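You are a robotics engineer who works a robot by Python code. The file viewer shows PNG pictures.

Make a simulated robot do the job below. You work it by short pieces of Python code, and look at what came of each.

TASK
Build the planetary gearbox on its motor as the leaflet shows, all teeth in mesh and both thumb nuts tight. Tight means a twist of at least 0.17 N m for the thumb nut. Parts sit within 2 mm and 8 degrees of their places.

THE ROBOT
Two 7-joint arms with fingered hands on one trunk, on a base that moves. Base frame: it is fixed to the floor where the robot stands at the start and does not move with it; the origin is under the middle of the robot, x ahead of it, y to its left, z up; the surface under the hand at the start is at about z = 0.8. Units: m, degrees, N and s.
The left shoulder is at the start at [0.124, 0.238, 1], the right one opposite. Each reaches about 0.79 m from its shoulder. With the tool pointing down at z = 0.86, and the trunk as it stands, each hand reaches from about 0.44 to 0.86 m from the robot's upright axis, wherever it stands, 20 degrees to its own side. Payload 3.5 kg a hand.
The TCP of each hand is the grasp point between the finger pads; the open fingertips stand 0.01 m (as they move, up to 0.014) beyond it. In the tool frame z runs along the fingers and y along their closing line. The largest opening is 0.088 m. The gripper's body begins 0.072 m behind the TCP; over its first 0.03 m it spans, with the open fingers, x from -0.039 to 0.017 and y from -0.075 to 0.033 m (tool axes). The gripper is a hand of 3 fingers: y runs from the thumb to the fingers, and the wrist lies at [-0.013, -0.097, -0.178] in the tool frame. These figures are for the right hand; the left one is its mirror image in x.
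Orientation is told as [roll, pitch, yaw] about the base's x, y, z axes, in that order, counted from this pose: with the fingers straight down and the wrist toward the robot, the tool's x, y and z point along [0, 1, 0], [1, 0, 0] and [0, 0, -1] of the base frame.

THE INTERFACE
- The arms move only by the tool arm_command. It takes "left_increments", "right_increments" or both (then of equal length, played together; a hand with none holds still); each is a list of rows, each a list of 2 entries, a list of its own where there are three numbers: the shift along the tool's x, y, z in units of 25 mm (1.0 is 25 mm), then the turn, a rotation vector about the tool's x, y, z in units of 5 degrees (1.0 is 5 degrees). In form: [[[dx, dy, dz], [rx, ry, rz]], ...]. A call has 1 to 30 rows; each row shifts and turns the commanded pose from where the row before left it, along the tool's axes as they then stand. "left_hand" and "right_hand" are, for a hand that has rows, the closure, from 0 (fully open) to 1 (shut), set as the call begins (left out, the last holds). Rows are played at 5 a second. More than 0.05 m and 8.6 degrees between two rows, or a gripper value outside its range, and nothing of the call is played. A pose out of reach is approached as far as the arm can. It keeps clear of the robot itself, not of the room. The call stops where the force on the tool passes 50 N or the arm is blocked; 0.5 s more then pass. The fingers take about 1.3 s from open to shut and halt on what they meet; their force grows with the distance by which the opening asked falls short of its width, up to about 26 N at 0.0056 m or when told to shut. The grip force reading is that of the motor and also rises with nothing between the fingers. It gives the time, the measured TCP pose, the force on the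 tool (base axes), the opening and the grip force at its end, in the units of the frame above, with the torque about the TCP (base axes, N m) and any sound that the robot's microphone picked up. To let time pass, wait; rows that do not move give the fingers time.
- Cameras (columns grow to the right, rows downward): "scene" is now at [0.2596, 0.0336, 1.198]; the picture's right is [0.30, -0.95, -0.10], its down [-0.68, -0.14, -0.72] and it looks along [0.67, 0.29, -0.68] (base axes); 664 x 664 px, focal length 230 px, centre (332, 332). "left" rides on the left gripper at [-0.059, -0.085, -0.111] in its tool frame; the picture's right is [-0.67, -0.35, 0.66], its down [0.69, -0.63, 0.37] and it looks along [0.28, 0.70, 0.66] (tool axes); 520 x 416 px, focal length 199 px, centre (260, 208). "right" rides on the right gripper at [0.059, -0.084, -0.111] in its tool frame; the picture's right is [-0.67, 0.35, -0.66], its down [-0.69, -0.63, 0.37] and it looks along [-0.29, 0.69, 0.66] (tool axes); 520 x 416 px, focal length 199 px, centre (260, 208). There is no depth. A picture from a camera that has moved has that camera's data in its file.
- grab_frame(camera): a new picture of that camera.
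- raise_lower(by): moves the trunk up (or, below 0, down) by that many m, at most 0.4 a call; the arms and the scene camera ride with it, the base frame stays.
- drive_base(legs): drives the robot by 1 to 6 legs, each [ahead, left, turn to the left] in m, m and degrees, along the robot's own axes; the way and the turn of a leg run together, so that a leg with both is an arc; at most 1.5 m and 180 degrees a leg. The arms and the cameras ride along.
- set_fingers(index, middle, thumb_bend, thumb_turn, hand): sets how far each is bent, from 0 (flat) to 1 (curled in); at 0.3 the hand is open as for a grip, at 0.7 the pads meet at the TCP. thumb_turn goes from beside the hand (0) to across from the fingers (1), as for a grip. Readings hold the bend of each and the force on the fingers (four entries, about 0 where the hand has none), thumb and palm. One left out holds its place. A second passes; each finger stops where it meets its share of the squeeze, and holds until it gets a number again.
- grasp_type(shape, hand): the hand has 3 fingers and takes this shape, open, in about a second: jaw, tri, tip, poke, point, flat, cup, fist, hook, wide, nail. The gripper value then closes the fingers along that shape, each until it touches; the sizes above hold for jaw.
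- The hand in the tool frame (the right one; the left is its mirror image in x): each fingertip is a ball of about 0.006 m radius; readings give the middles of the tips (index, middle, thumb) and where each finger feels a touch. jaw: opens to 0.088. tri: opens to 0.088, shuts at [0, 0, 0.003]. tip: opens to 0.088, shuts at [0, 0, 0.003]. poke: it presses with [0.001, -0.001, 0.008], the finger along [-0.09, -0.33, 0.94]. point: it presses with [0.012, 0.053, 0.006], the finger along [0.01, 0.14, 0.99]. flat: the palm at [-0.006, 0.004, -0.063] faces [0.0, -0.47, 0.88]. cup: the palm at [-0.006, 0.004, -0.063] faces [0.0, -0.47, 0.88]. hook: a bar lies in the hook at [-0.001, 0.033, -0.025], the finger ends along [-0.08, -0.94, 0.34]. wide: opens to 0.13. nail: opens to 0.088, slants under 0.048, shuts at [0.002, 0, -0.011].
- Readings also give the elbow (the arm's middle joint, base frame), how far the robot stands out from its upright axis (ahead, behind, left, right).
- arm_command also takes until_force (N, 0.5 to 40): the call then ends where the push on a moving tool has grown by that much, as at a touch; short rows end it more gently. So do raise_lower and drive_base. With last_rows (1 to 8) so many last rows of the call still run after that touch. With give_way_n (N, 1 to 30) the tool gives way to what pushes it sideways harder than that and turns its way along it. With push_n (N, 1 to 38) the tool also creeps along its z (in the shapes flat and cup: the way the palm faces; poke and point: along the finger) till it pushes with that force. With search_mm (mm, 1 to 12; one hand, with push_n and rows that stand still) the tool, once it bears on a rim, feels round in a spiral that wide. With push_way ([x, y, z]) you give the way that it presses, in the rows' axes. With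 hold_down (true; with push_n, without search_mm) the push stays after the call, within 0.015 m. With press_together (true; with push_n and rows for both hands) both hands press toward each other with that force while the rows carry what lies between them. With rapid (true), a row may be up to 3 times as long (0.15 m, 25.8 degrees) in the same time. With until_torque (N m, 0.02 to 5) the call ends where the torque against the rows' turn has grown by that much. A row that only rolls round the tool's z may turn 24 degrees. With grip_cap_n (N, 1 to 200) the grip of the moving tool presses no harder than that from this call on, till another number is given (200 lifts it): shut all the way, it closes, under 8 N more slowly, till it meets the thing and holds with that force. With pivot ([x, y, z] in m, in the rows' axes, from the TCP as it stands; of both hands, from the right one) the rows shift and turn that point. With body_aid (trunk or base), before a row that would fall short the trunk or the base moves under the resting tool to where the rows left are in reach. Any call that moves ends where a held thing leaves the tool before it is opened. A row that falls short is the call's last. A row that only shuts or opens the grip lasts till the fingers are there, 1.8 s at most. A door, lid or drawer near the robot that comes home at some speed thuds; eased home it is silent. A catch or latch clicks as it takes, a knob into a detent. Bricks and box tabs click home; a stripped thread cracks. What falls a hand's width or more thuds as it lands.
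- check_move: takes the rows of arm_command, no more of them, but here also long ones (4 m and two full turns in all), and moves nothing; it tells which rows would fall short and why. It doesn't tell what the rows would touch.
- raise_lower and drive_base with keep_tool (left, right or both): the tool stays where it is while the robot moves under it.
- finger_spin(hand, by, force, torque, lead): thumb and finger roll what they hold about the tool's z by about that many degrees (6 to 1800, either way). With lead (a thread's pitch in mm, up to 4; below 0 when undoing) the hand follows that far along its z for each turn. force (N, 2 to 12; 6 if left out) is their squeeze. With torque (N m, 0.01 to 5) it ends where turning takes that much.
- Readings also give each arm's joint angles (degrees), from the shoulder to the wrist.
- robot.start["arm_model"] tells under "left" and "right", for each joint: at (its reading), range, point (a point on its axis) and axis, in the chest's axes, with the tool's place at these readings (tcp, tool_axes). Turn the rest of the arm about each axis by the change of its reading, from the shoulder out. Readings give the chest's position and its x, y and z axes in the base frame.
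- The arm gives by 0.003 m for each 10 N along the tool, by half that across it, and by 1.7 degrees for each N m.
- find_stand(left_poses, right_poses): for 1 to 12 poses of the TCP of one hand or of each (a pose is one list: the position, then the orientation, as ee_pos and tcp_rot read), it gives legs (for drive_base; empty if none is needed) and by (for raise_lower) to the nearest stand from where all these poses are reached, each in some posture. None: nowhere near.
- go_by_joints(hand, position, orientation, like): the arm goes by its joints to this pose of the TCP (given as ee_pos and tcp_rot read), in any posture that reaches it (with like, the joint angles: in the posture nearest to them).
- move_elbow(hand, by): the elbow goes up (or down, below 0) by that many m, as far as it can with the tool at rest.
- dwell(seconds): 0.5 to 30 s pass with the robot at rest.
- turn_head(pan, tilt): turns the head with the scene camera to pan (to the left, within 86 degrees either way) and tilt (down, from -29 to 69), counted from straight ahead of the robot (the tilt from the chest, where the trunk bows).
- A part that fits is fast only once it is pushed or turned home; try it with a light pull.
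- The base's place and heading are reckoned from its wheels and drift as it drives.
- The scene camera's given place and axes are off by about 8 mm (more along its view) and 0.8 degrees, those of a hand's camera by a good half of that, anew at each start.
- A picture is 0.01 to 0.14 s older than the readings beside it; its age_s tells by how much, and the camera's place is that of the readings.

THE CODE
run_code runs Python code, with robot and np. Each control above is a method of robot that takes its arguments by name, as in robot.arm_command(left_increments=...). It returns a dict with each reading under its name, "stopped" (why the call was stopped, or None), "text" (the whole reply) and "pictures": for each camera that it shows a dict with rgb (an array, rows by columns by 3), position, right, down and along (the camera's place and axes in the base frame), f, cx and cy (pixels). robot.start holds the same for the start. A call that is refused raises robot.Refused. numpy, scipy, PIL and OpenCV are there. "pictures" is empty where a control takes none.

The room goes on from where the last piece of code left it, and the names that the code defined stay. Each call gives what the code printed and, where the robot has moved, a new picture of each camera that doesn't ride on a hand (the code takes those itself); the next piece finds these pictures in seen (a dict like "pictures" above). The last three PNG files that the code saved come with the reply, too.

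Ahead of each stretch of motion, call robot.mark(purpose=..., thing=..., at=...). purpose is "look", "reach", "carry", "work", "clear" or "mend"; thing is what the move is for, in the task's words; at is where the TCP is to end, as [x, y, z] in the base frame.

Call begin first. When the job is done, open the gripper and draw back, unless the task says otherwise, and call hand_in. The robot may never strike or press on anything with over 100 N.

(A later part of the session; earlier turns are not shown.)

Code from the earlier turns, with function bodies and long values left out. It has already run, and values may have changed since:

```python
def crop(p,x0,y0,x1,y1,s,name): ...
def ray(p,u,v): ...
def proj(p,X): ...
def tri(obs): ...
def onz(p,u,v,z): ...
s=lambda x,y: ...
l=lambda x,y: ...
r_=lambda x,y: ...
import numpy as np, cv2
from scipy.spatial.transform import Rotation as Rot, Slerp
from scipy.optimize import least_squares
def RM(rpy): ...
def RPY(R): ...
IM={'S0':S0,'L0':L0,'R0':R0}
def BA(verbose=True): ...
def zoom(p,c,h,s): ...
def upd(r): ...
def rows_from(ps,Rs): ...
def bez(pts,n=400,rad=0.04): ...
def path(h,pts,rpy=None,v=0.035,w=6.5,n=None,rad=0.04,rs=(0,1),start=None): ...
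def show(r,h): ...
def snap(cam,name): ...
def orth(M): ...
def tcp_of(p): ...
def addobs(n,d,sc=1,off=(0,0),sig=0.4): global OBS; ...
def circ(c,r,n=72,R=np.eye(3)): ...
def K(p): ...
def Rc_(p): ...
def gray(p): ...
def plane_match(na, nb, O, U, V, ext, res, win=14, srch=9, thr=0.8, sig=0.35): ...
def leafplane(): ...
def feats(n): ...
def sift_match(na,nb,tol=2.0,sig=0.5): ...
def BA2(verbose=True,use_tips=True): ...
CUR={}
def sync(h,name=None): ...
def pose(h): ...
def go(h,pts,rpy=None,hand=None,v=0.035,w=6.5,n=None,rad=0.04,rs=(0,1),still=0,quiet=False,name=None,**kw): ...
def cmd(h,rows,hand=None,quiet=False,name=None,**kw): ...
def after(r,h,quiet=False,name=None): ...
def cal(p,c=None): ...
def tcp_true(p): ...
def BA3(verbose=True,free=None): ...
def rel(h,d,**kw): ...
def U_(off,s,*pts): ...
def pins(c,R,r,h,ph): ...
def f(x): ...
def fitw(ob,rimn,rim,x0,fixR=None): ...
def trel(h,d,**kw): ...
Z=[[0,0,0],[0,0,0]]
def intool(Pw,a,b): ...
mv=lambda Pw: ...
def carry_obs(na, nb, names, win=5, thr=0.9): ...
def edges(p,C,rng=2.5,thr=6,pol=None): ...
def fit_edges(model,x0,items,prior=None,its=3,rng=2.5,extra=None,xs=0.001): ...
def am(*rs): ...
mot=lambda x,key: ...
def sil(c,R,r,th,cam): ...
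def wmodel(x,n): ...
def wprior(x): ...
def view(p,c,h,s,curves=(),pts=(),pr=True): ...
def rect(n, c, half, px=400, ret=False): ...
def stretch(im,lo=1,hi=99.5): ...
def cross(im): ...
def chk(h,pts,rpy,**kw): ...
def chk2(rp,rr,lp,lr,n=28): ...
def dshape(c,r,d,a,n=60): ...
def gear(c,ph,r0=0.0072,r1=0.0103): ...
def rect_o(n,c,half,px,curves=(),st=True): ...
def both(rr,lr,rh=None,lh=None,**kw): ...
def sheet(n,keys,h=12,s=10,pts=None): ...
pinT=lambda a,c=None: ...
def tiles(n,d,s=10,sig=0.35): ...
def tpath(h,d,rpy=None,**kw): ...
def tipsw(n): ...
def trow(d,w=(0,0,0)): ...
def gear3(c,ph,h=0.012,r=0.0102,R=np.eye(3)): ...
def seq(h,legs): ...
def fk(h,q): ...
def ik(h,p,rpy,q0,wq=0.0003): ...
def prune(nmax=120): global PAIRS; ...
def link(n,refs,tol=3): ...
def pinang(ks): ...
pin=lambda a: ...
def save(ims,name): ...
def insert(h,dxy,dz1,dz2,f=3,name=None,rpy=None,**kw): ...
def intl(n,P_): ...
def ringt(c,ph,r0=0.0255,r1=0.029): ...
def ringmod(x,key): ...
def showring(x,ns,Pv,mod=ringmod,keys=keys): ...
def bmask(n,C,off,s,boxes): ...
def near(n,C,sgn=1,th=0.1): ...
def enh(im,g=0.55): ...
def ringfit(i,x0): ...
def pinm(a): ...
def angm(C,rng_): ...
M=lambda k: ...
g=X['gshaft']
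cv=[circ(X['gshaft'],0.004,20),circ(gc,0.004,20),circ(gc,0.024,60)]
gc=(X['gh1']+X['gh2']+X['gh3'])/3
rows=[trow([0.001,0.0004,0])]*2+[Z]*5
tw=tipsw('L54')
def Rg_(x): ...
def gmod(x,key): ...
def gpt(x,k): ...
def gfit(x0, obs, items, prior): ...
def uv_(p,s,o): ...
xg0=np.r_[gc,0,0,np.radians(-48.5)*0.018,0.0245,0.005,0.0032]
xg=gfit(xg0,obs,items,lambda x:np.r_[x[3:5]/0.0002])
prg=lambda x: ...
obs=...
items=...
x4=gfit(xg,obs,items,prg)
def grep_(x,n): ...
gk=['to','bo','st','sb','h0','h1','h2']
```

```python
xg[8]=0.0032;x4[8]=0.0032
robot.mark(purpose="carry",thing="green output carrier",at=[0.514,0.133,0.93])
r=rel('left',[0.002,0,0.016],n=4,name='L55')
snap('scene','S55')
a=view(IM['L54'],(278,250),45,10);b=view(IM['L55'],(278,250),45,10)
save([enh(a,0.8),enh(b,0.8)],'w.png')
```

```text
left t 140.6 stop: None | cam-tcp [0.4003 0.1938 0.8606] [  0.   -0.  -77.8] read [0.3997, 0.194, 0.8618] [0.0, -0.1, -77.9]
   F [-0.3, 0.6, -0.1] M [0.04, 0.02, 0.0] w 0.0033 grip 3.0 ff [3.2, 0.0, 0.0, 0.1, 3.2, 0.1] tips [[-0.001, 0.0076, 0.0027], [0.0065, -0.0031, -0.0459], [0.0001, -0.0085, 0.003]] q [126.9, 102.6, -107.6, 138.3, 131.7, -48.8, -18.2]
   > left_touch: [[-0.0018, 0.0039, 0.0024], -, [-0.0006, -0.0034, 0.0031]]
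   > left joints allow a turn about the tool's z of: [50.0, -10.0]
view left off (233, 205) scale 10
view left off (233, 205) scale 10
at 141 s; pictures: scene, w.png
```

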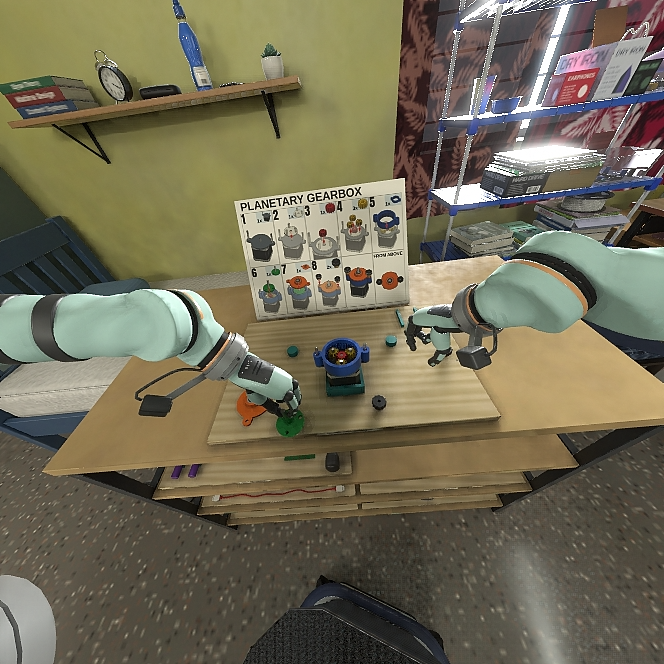

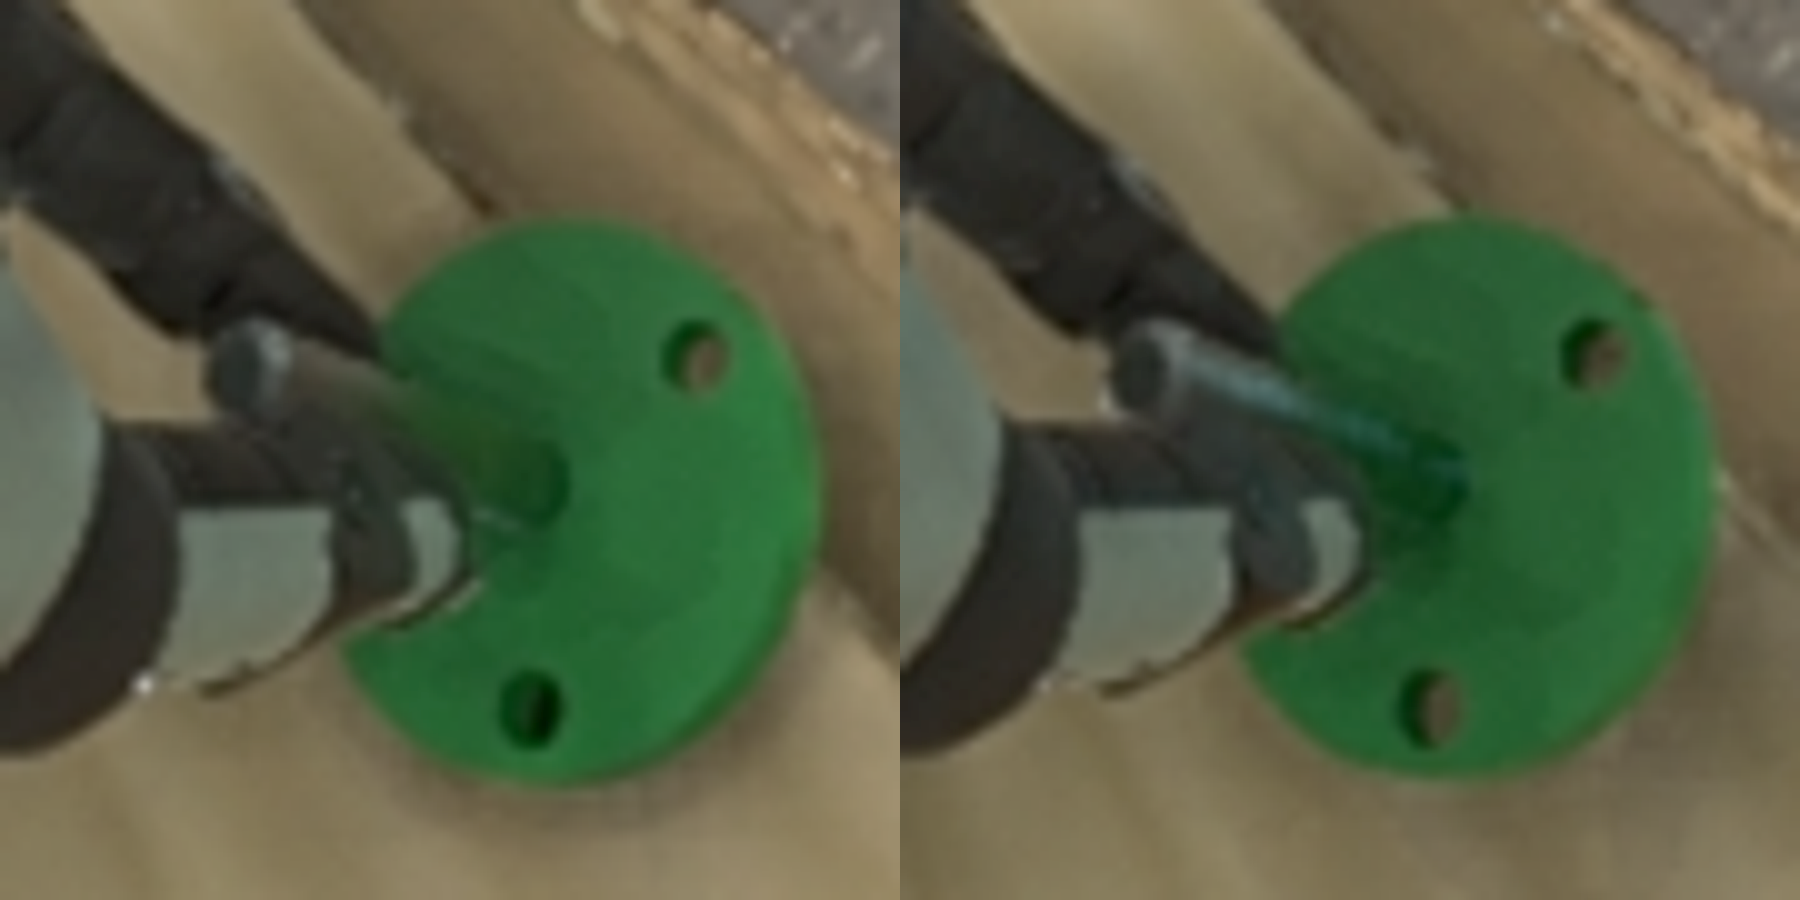

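```python
p0=CUR['left'][0].copy();Rw=RM([0,0,-72.6])
tgt=np.r_[(np.array([0.5141,0.1327,0])-Rw@np.array([-0.001,0.0019,0]))[:2],0.936]
pts=[np.array([0.425,0.18,0.955]),np.r_[tgt[:2]+[-0.008,0.002],0.957],tgt]
c=chk('left',pts,[0,0,-72.6]);print(tgt,c)
if c.startswith('every'):
    robot.mark(purpose="carry",thing="green output carrier",at=tgt.tolist())
    r=go('left',pts,[0,0,-72.6],v=0.022,name='L56')
    sync('right','R56');snap('scene','S56')
    link('L56',['L23','L38','L36','L51','L40']);link('R56',['R20','R29']);link('S56',['S40','S45'])
    Pv=np.array([0.5141,0.133,0.905])
    save([enh(view(IM['L56'],Pv,64,7),0.8),enh(view(IM['R56'],Pv,64,7),0.8)],'a.png');save([enh(view(IM['S56'],Pv,35,20),0.8)],'b.png')
```

```text
[0.5145 0.1348 0.936 ] every row is in reach
left t 143.7 stop: None | cam-tcp [0.5144 0.1342 0.9351] [  0.2   0.5 -72.8] read [0.5153, 0.1338, 0.9369] [0.3, 0.4, -72.9]
   F [-0.2, -0.1, -0.5] M [0.04, 0.02, -0.01] w 0.0029 grip 2.8 ff [3.2, 0.1, 0.0, 0.0, 3.1, 0.1] tips [[-0.0005, 0.0079, 0.004], [0.0071, -0.0029, -0.0471], [0.0001, -0.0085, 0.003]] q [131.1, 80.4, -99.6, 112.4, 142.1, -56.5, -9.5]
   > left_touch: [[-0.002, 0.0038, 0.004], -, [-0.002, -0.0032, 0.0031]]
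   > left joints allow a turn about the tool's z of: [40.0, -160.0]
links L56 [453, 508, 120, 202, 211]
links R56 [421, 195]
links S56 [135, 0]
view left off (224, 191) scale 7
view right off (138, -2) scale 7
view scene off (306, 314) scale 20
at 144 s; pictures: scene, a.png, b.png
```

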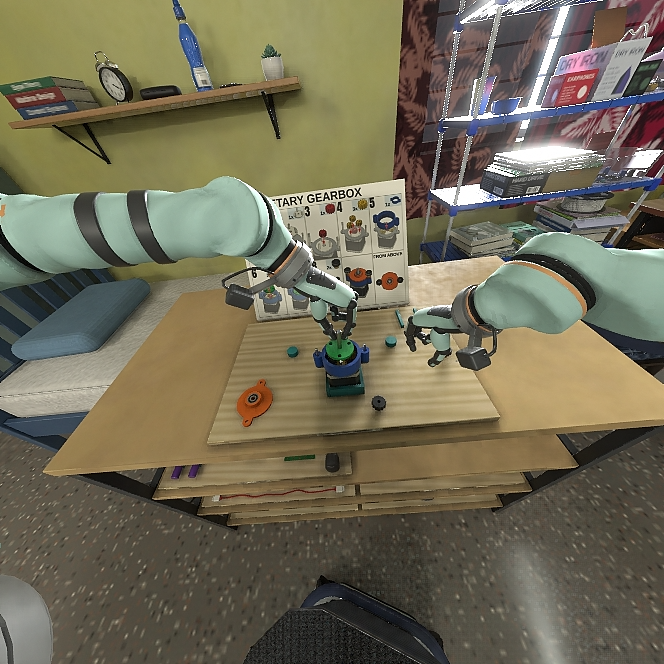

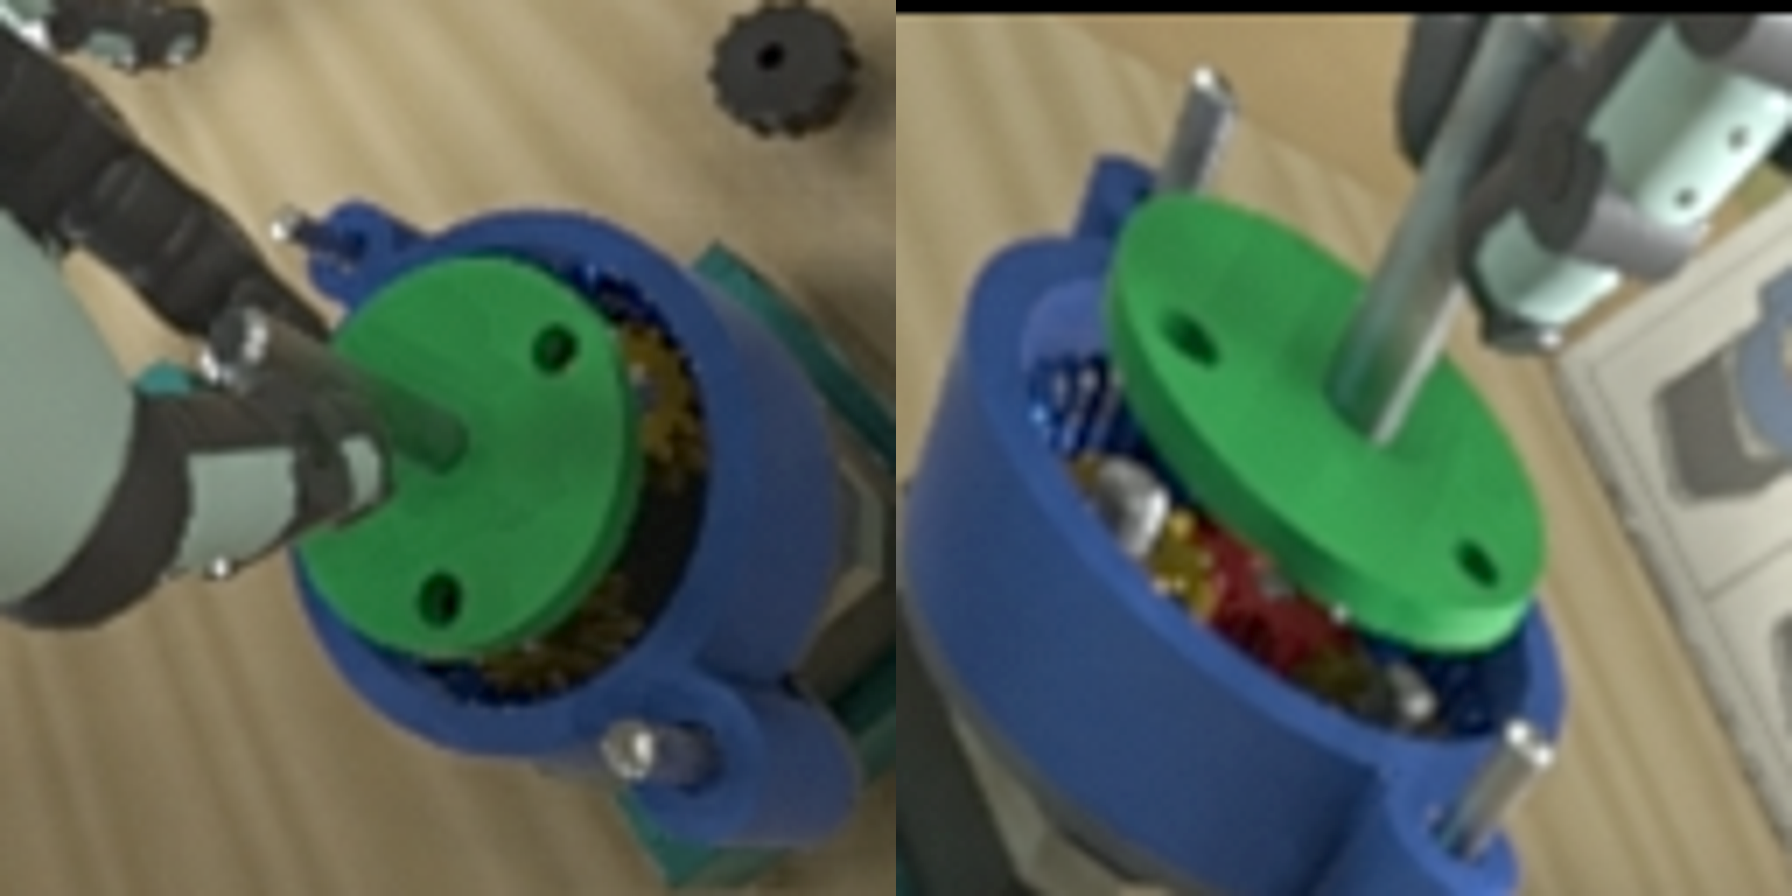

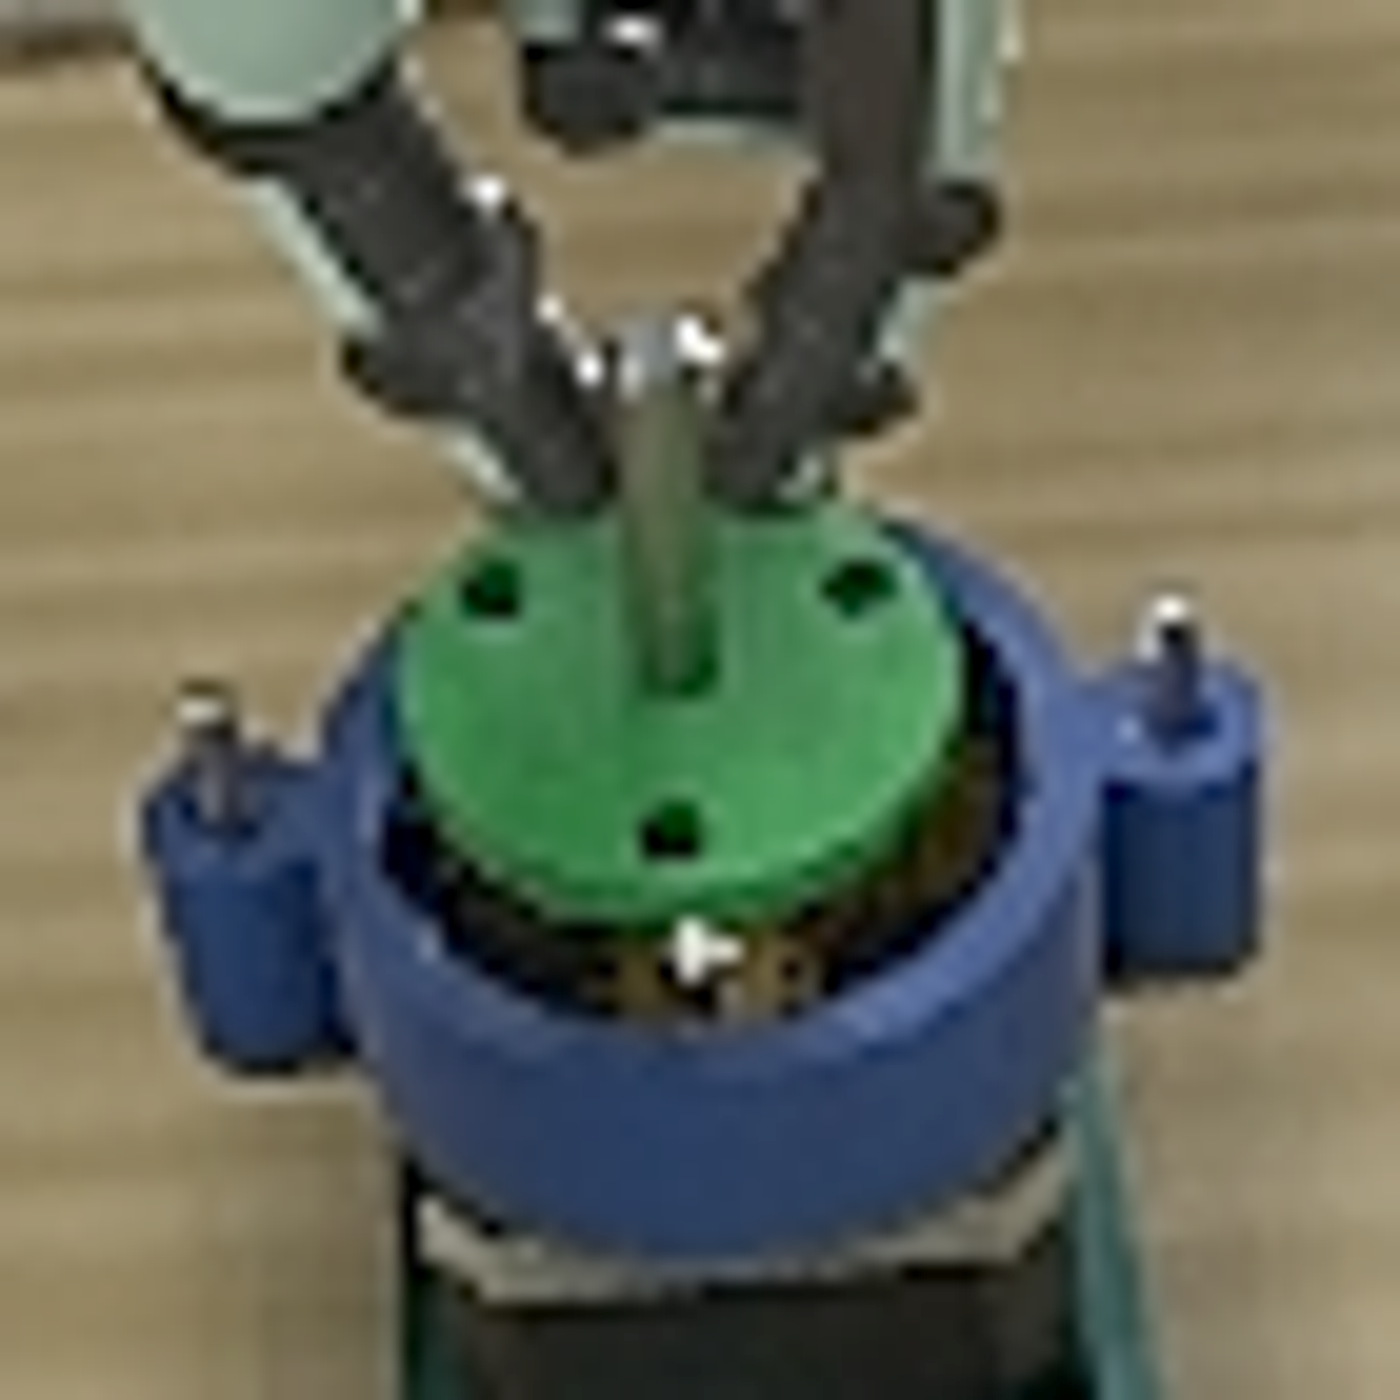

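```python
oL,oR,oS=(224,191),(138,-2),(306,314)
addobs('L56',{'sL':(630,747),'sR':(287,227),'nut2':(770,54)},7,oL,0.45)
addobs('R56',{'sL':(1212-896,82),'sR':(1532-896,738),'u3':(1138-896,484)},7,oR,0.5)
addobs('S56',{'sL':(207,712),'sR':(1170,615)},20,oS,0.5)
X=BA3(verbose=['L56','R56','S56'])
obs=[('L56','h1',uv_((441,599),7,oL),.3),('L56','h2',uv_((555,347),7,oL),.3),('L56','st',uv_((232,345),7,oL),.6),
('R56','h2',uv_((1190-896,337),7,oR),.3),('R56','h0',uv_((1479-896,565),7,oR),.3),
('S56','h0',uv_((858,588),20,oS),.4),('S56','h1',uv_((492,592),20,oS),.4),('S56','h2',uv_((672,830),20,oS),.4),('S56','st',uv_((662,345),20,oS),.6)]
x0=x4.copy();x0[:3]=[0.514,0.133,0.908];x0[5]=np.radians(-45)*0.018
xg[8]=0.0028;prg=lambda x:(x[6:]-xg[6:])/np.array([0.0003,0.001,0.0003])
items=[('L56','bo',lambda C:near('L56',C,1,0.4)),('L56','to',lambda C:angm(C,[(-130,-60),(60,190)])),('L56','h1',None),('L56','h2',None),
('R56','bo',lambda C:near('R56',C,1,0.2)),('R56','to',lambda C:angm(C,[(-60,20),(90,290)])),('R56','h0',None),('R56','h2',None)]
x6=gfit(x0,obs,items,prg);print(np.round(x6[6:],4))
grep_(x6,'L56')
for k,u in (('h0','u2'),('h1','u1'),('h2','u3')):
    b=gpt(x6,k)-Rg_(x6)[:,2]*x6[7];print(k,np.round((b-X[u])*1000,1))
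uc=(X['u1']+X['u2']+X['u3'])/3;print(uc,X['shT'],(X['sL']+X['sR'])/2,[np.degrees(np.arctan2(*(X[k]-uc)[[1,0]])).round(1) for k in('u1','u2','u3')])
pcs=[circ(X[k],0.002,12) for k in('u1','u2','u3')]
save([enh(view(IM[n],x6[:3]-[0,0,0.004],h,s,[gmod(x6,k) for k in gk]+pcs),0.8) for n,h,s in (('L56',45,10),('R56',45,10))],'w.png')
```

```text
scene [ 2.7 -2.2  4.1] [ 0.18 -0.78 -0.42] sd [0.6 0.9 0.8] [0.07 0.08 0.06]
left [-1.5 -0.6 -0.9] [ 0.51  0.41 -0.29] sd [0.6 0.4 0.6] [0.05 0.05 0.05]
right [4.1 0.4 4.4] [ 0.15 -0.26  0.39] sd [0.6 0.4 0.6] [0.06 0.05 0.05]
dz -0.0001 named rms 0.36392666003158725 pairs 13814 0.20867516943188733 tips [-0.2 -0.5  0.3 -0.  -0.1 -0.2  0.2  0.7  0.3  0.3 -0.7 -0.8 -0.6  0.8  0.4 -0.  -1.1 -0.4 -0.7 -1.8]
  L56 [-0.2  0.1  1.1] [-0.01  0.05  0.03] [0.5141 0.1343 0.9361]
  R56 [ 0.2  0.1 -0.1] [0.01 0.1  0.03] [0.5548 0.0008 0.8788]
  S56 [-0.2 -0.1  0.1] [ 0.01 -0.09 -0.02] 
   L56 bo n 23 med -0.21 mad 0.31
   L56 to n 39 med -0.11 mad 0.19
   L56 h1 n 24 med -0.03 mad 0.1
   L56 h2 n 24 med 0.08 mad 0.35
   R56 bo n 26 med 0.07 mad 0.18
   R56 to n 53 med 0.09 mad 0.22
   R56 h0 n 23 med 0.1 mad 0.13
   R56 h2 n 21 med -0.02 mad 0.19
res [-0.5  0.5 -2.3  1.5 -0.3  1.2 -2.4 -0.3 -2.3 -1.5  0.2  0.2  0.6  1.3  0.7  1.3 -1.   0.6]
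[0.0237 0.0053 0.003 ]
centre [0.5133 0.1335 0.9085] tilt [ 2.1 -0.8] yaw -43.0 | tool: plate [-1.   0.7 27.6] at tips [-1.6  1.3  3. ]
h0 [-0.1  1.4 10.2]
h1 [-1.3  1.4 11.6]
h2 [-0.8  0.4 10.2]
[0.5141 0.1327 0.8926] [0.5139 0.1332 0.8867] [0.5142 0.1328 0.9104] [np.float64(75.1), np.float64(-45.1), np.float64(-165.0)]
view left off (244, 211) scale 10
view right off (156, 16) scale 10
at 144 s; pictures: w.png
```

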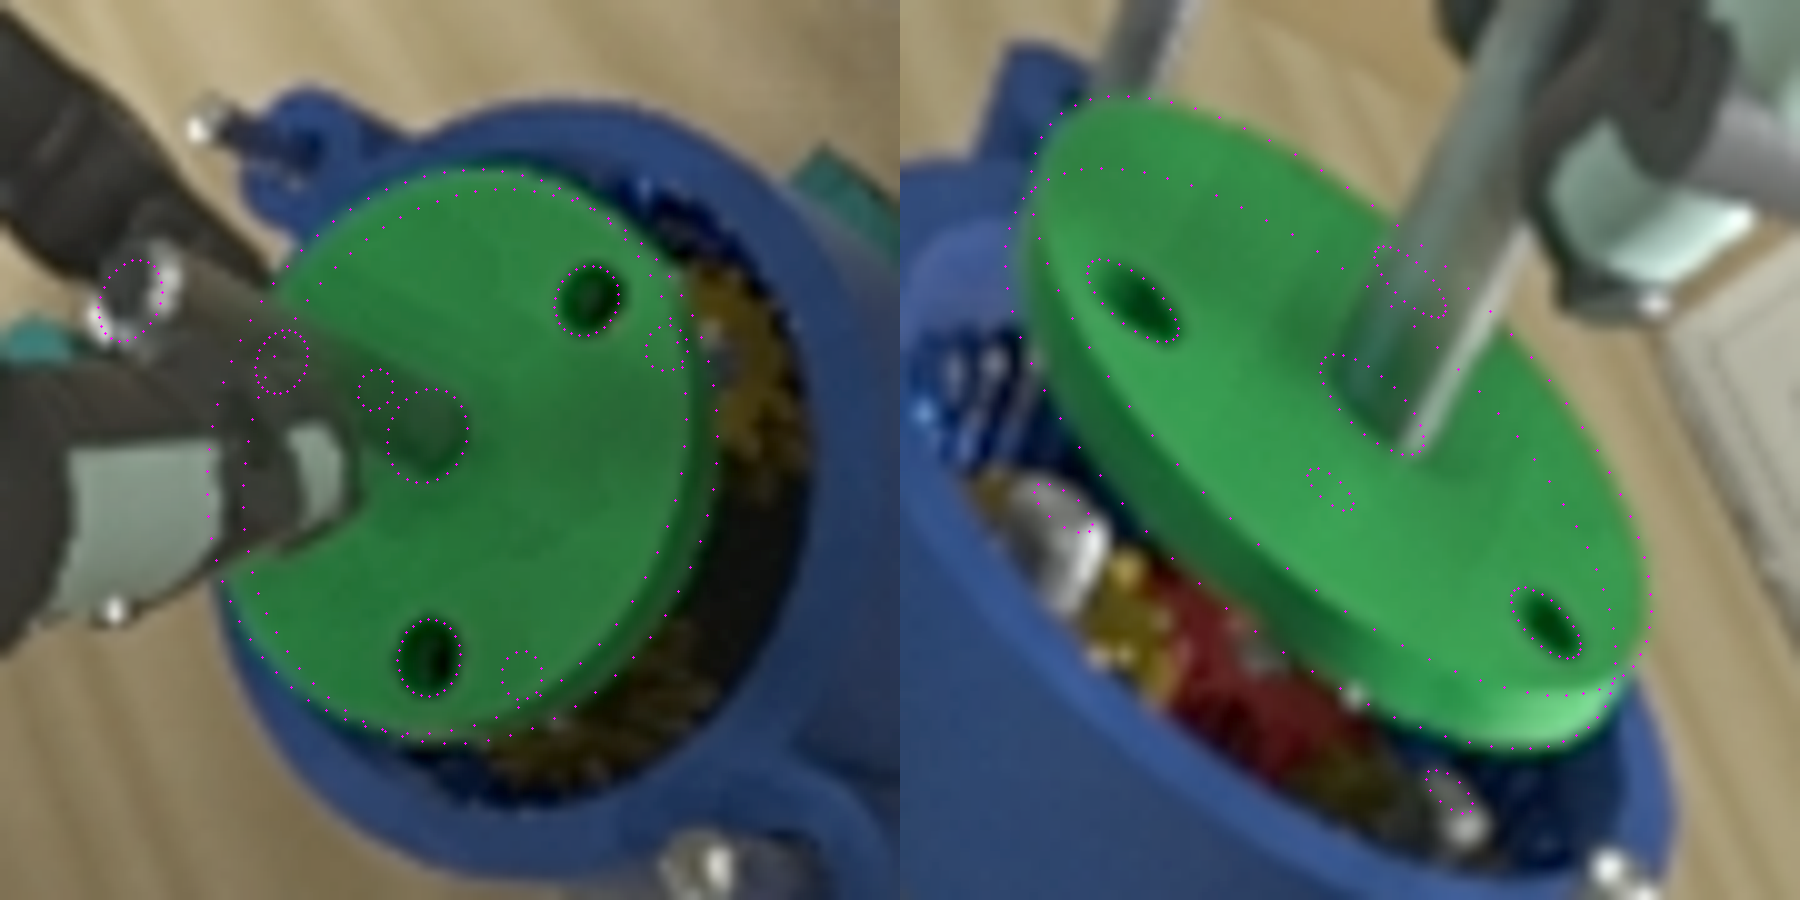

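```python
p0=CUR['left'][0].copy();rp=np.array(RPY(CUR['left'][1]))+[-1.5,0.5,-1.7];print(rp)
robot.mark(purpose="carry",thing="green output carrier",at=(p0+[0.001,-0.0002,-0.016]).tolist())
r=insert('left',(0.001,-0.0002),0.007,0.0105,f=1.8,name='L57',rpy=list(rp))
sync('right','R57');snap('scene','S57');print(CUR['left'][0]-p0)
link('L57',['L23','L38','L56']);link('R57',['R20','R29']);link('S57',['S40','S45'])
Pv=np.array([0.5141,0.133,0.895])
save([enh(view(IM['L57'],Pv,64,7),0.8),enh(view(IM['R57'],Pv,64,7),0.8)],'a.png');save([enh(view(IM['S57'],Pv,30,20),0.8)],'b.png')
```

```text
[ -1.3483   0.9568 -74.4986]
left t 145.7 stop: stopped in row 7 (left hand): the force on the tool changed by as much as was asked; the commanded pose now lies on the row's line, as far along as the tool got | cam-tcp [0.5163 0.1337 0.9212] [ -1.4   0.9 -74.1] read [0.5154, 0.1354, 0.9217] [-1.3, 0.8, -74.2]
   F [-0.8, -0.8, -0.7] M [0.01, -0.01, -0.01] w 0.0034 grip 3.8 ff [0.6, 0.1, 0.0, 0.1, 0.1, 0.0] tips [[-0.0008, 0.0042, 0.0016], [0.0076, -0.0029, -0.0451], [0.0007, -0.0043, 0.0026]] q [128.4, 79.4, -99.1, 111.3, 143.3, -56.6, -12.1]
   > left_touch: [[-0.0022, 0.0019, 0.0017], -, -]
   > left joints allow a turn about the tool's z of: [40.0, -160.0]
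   > stopped in row 7 (left hand): the force on the tool changed by as much as was asked; the commanded pose now lies on the row's line, as far along as the tool got
[ 0.0019 -0.0005 -0.0138]
links L57 [497, 394, 686]
links R57 [391, 199]
links S57 [132, 0]
view left off (222, 190) scale 7
view right off (132, 9) scale 7
view scene off (311, 322) scale 20
at 146 s; pictures: scene, a.png, b.png
```

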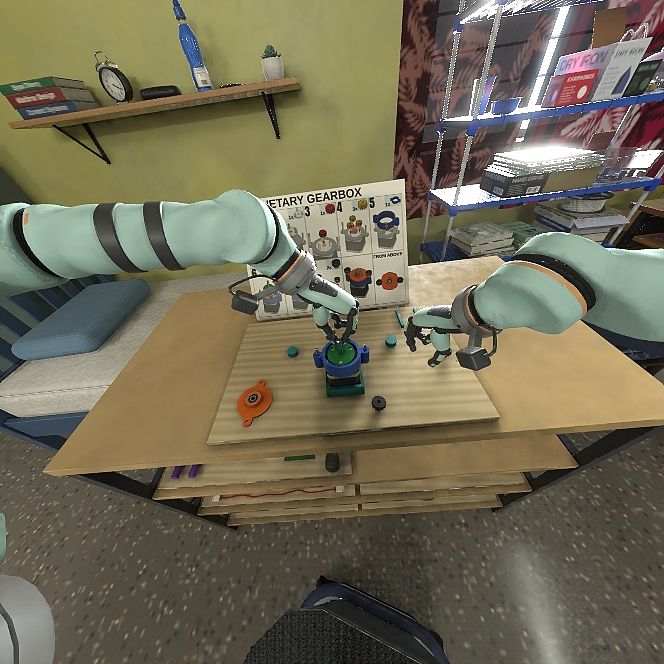

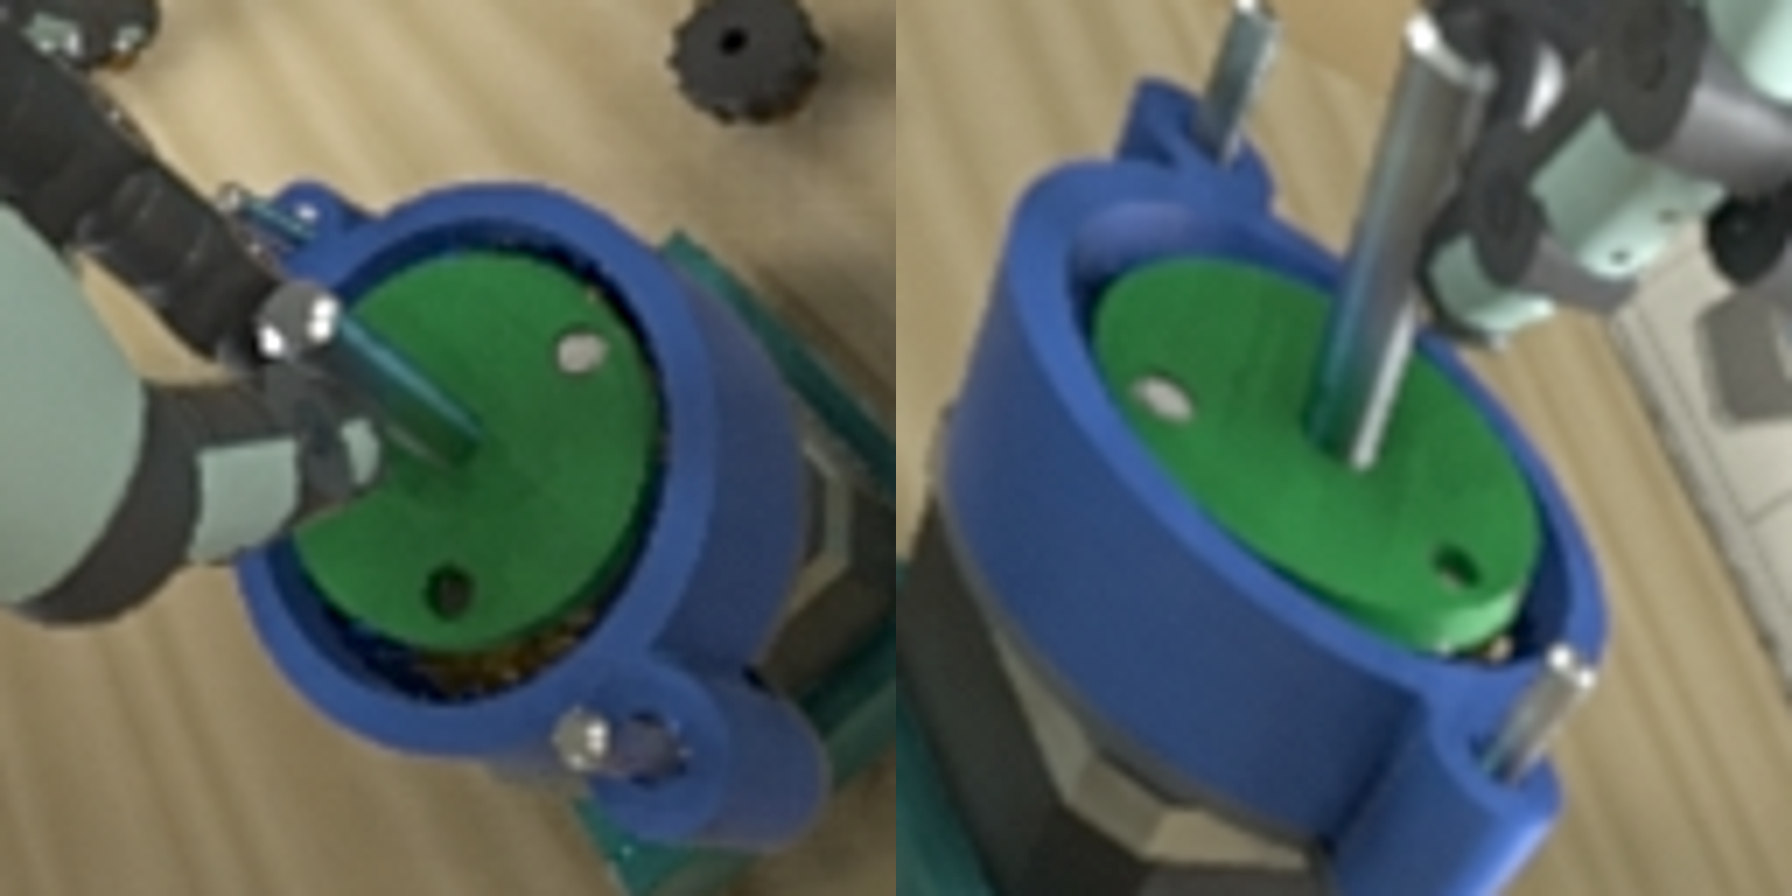

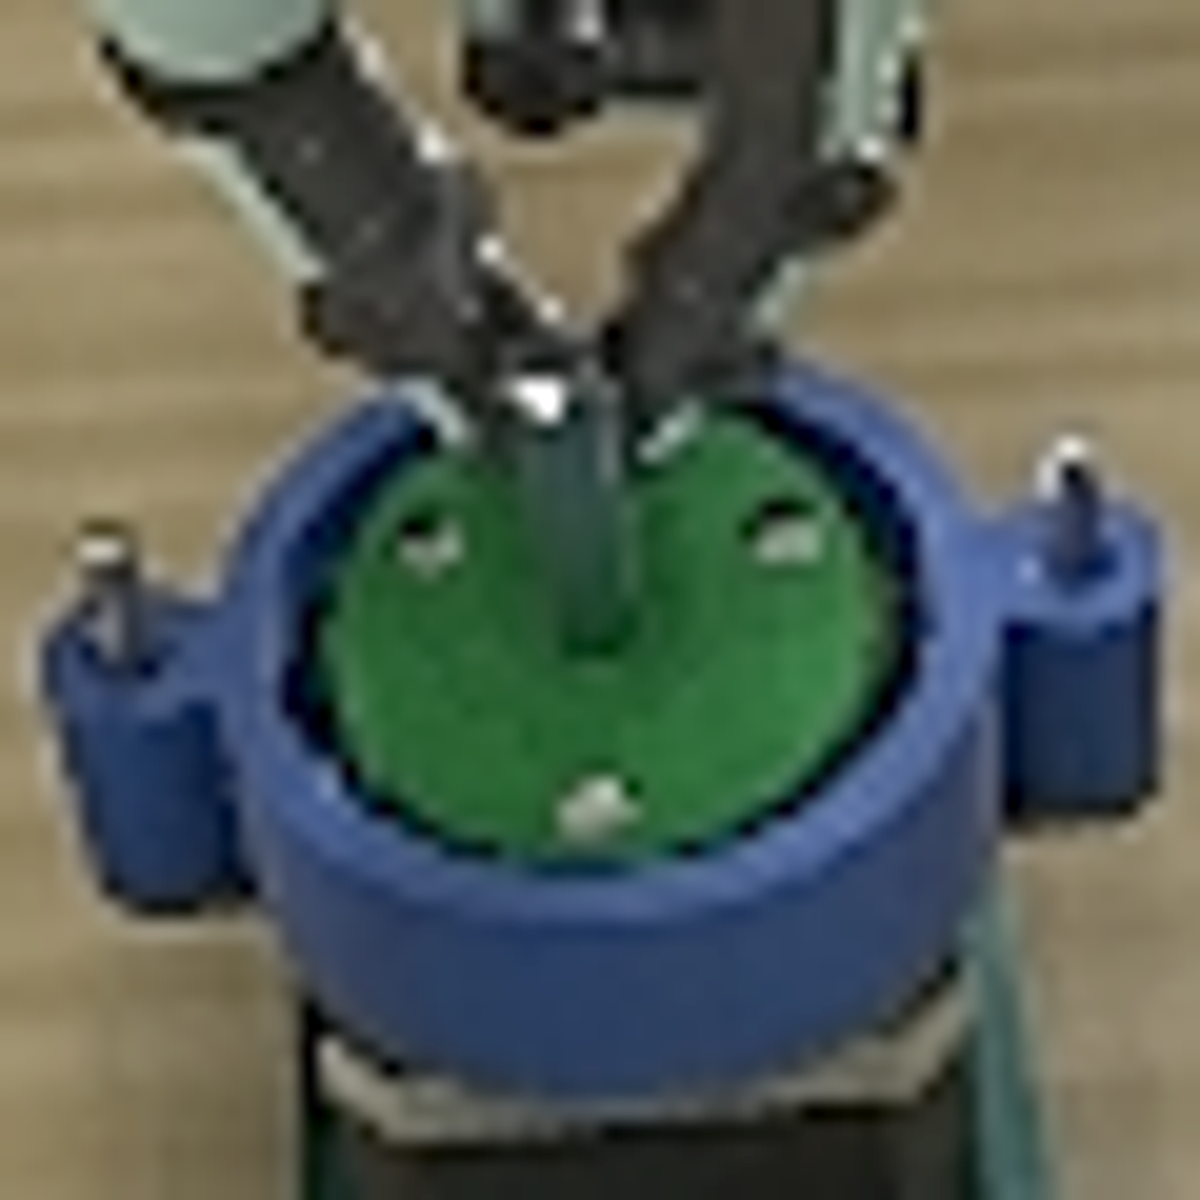

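```python
p0=CUR['left'][0].copy()
tg=p0+[0.001,0,0.028]
robot.mark(purpose="clear",thing="green output carrier",at=tg.tolist())
rows=[trow(CUR['left'][1].T@np.array([0.0008,0,0]))]*2+[Z]+path('left',[p0+[0,0,0.028]],[0,0,-74],n=5)
r=cmd('left',rows,hand=0.62,name='L58')
sync('right','R58');snap('scene','S58')
link('L58',['L23','L38','L56']);link('R58',['R20','R29']);link('S58',['S40','S45'])
save([enh(view(IM['L58'],Pv+[0,0,0.008],56,8),0.8),enh(view(IM['R58'],Pv+[0,0,0.008],64,7),0.8)],'a.png');save([enh(view(IM['S58'],Pv,30,20),0.8)],'b.png')
```

```text
left t 148.4 stop: None | cam-tcp [0.5166 0.1339 0.9497] [ -0.2  -0.1 -74.1] read [0.5176, 0.1334, 0.9495] [-0.1, -0.1, -74.1]
   F [0.4, 0.2, -0.3] M [-0.01, -0.02, 0.01] w 0.0335 grip 0.1 ff [0.1, 0.0, 0.0, 0.0, 0.1, 0.0] tips [[-0.0001, 0.0218, 0.0026], [0.0068, -0.003, -0.0389], [0.0003, -0.0231, 0.002]] q [130.6, 80.2, -97.0, 110.3, 145.4, -59.8, -10.7]
   > left joints allow a turn about the tool's z of: [40.0, -160.0]
links L58 [458, 426, 806]
links R58 [412, 201]
links S58 [130, 0]
view left off (244, 203) scale 8
view right off (137, 0) scale 7
view scene off (311, 322) scale 20
at 148 s; pictures: scene, a.png, b.png
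```

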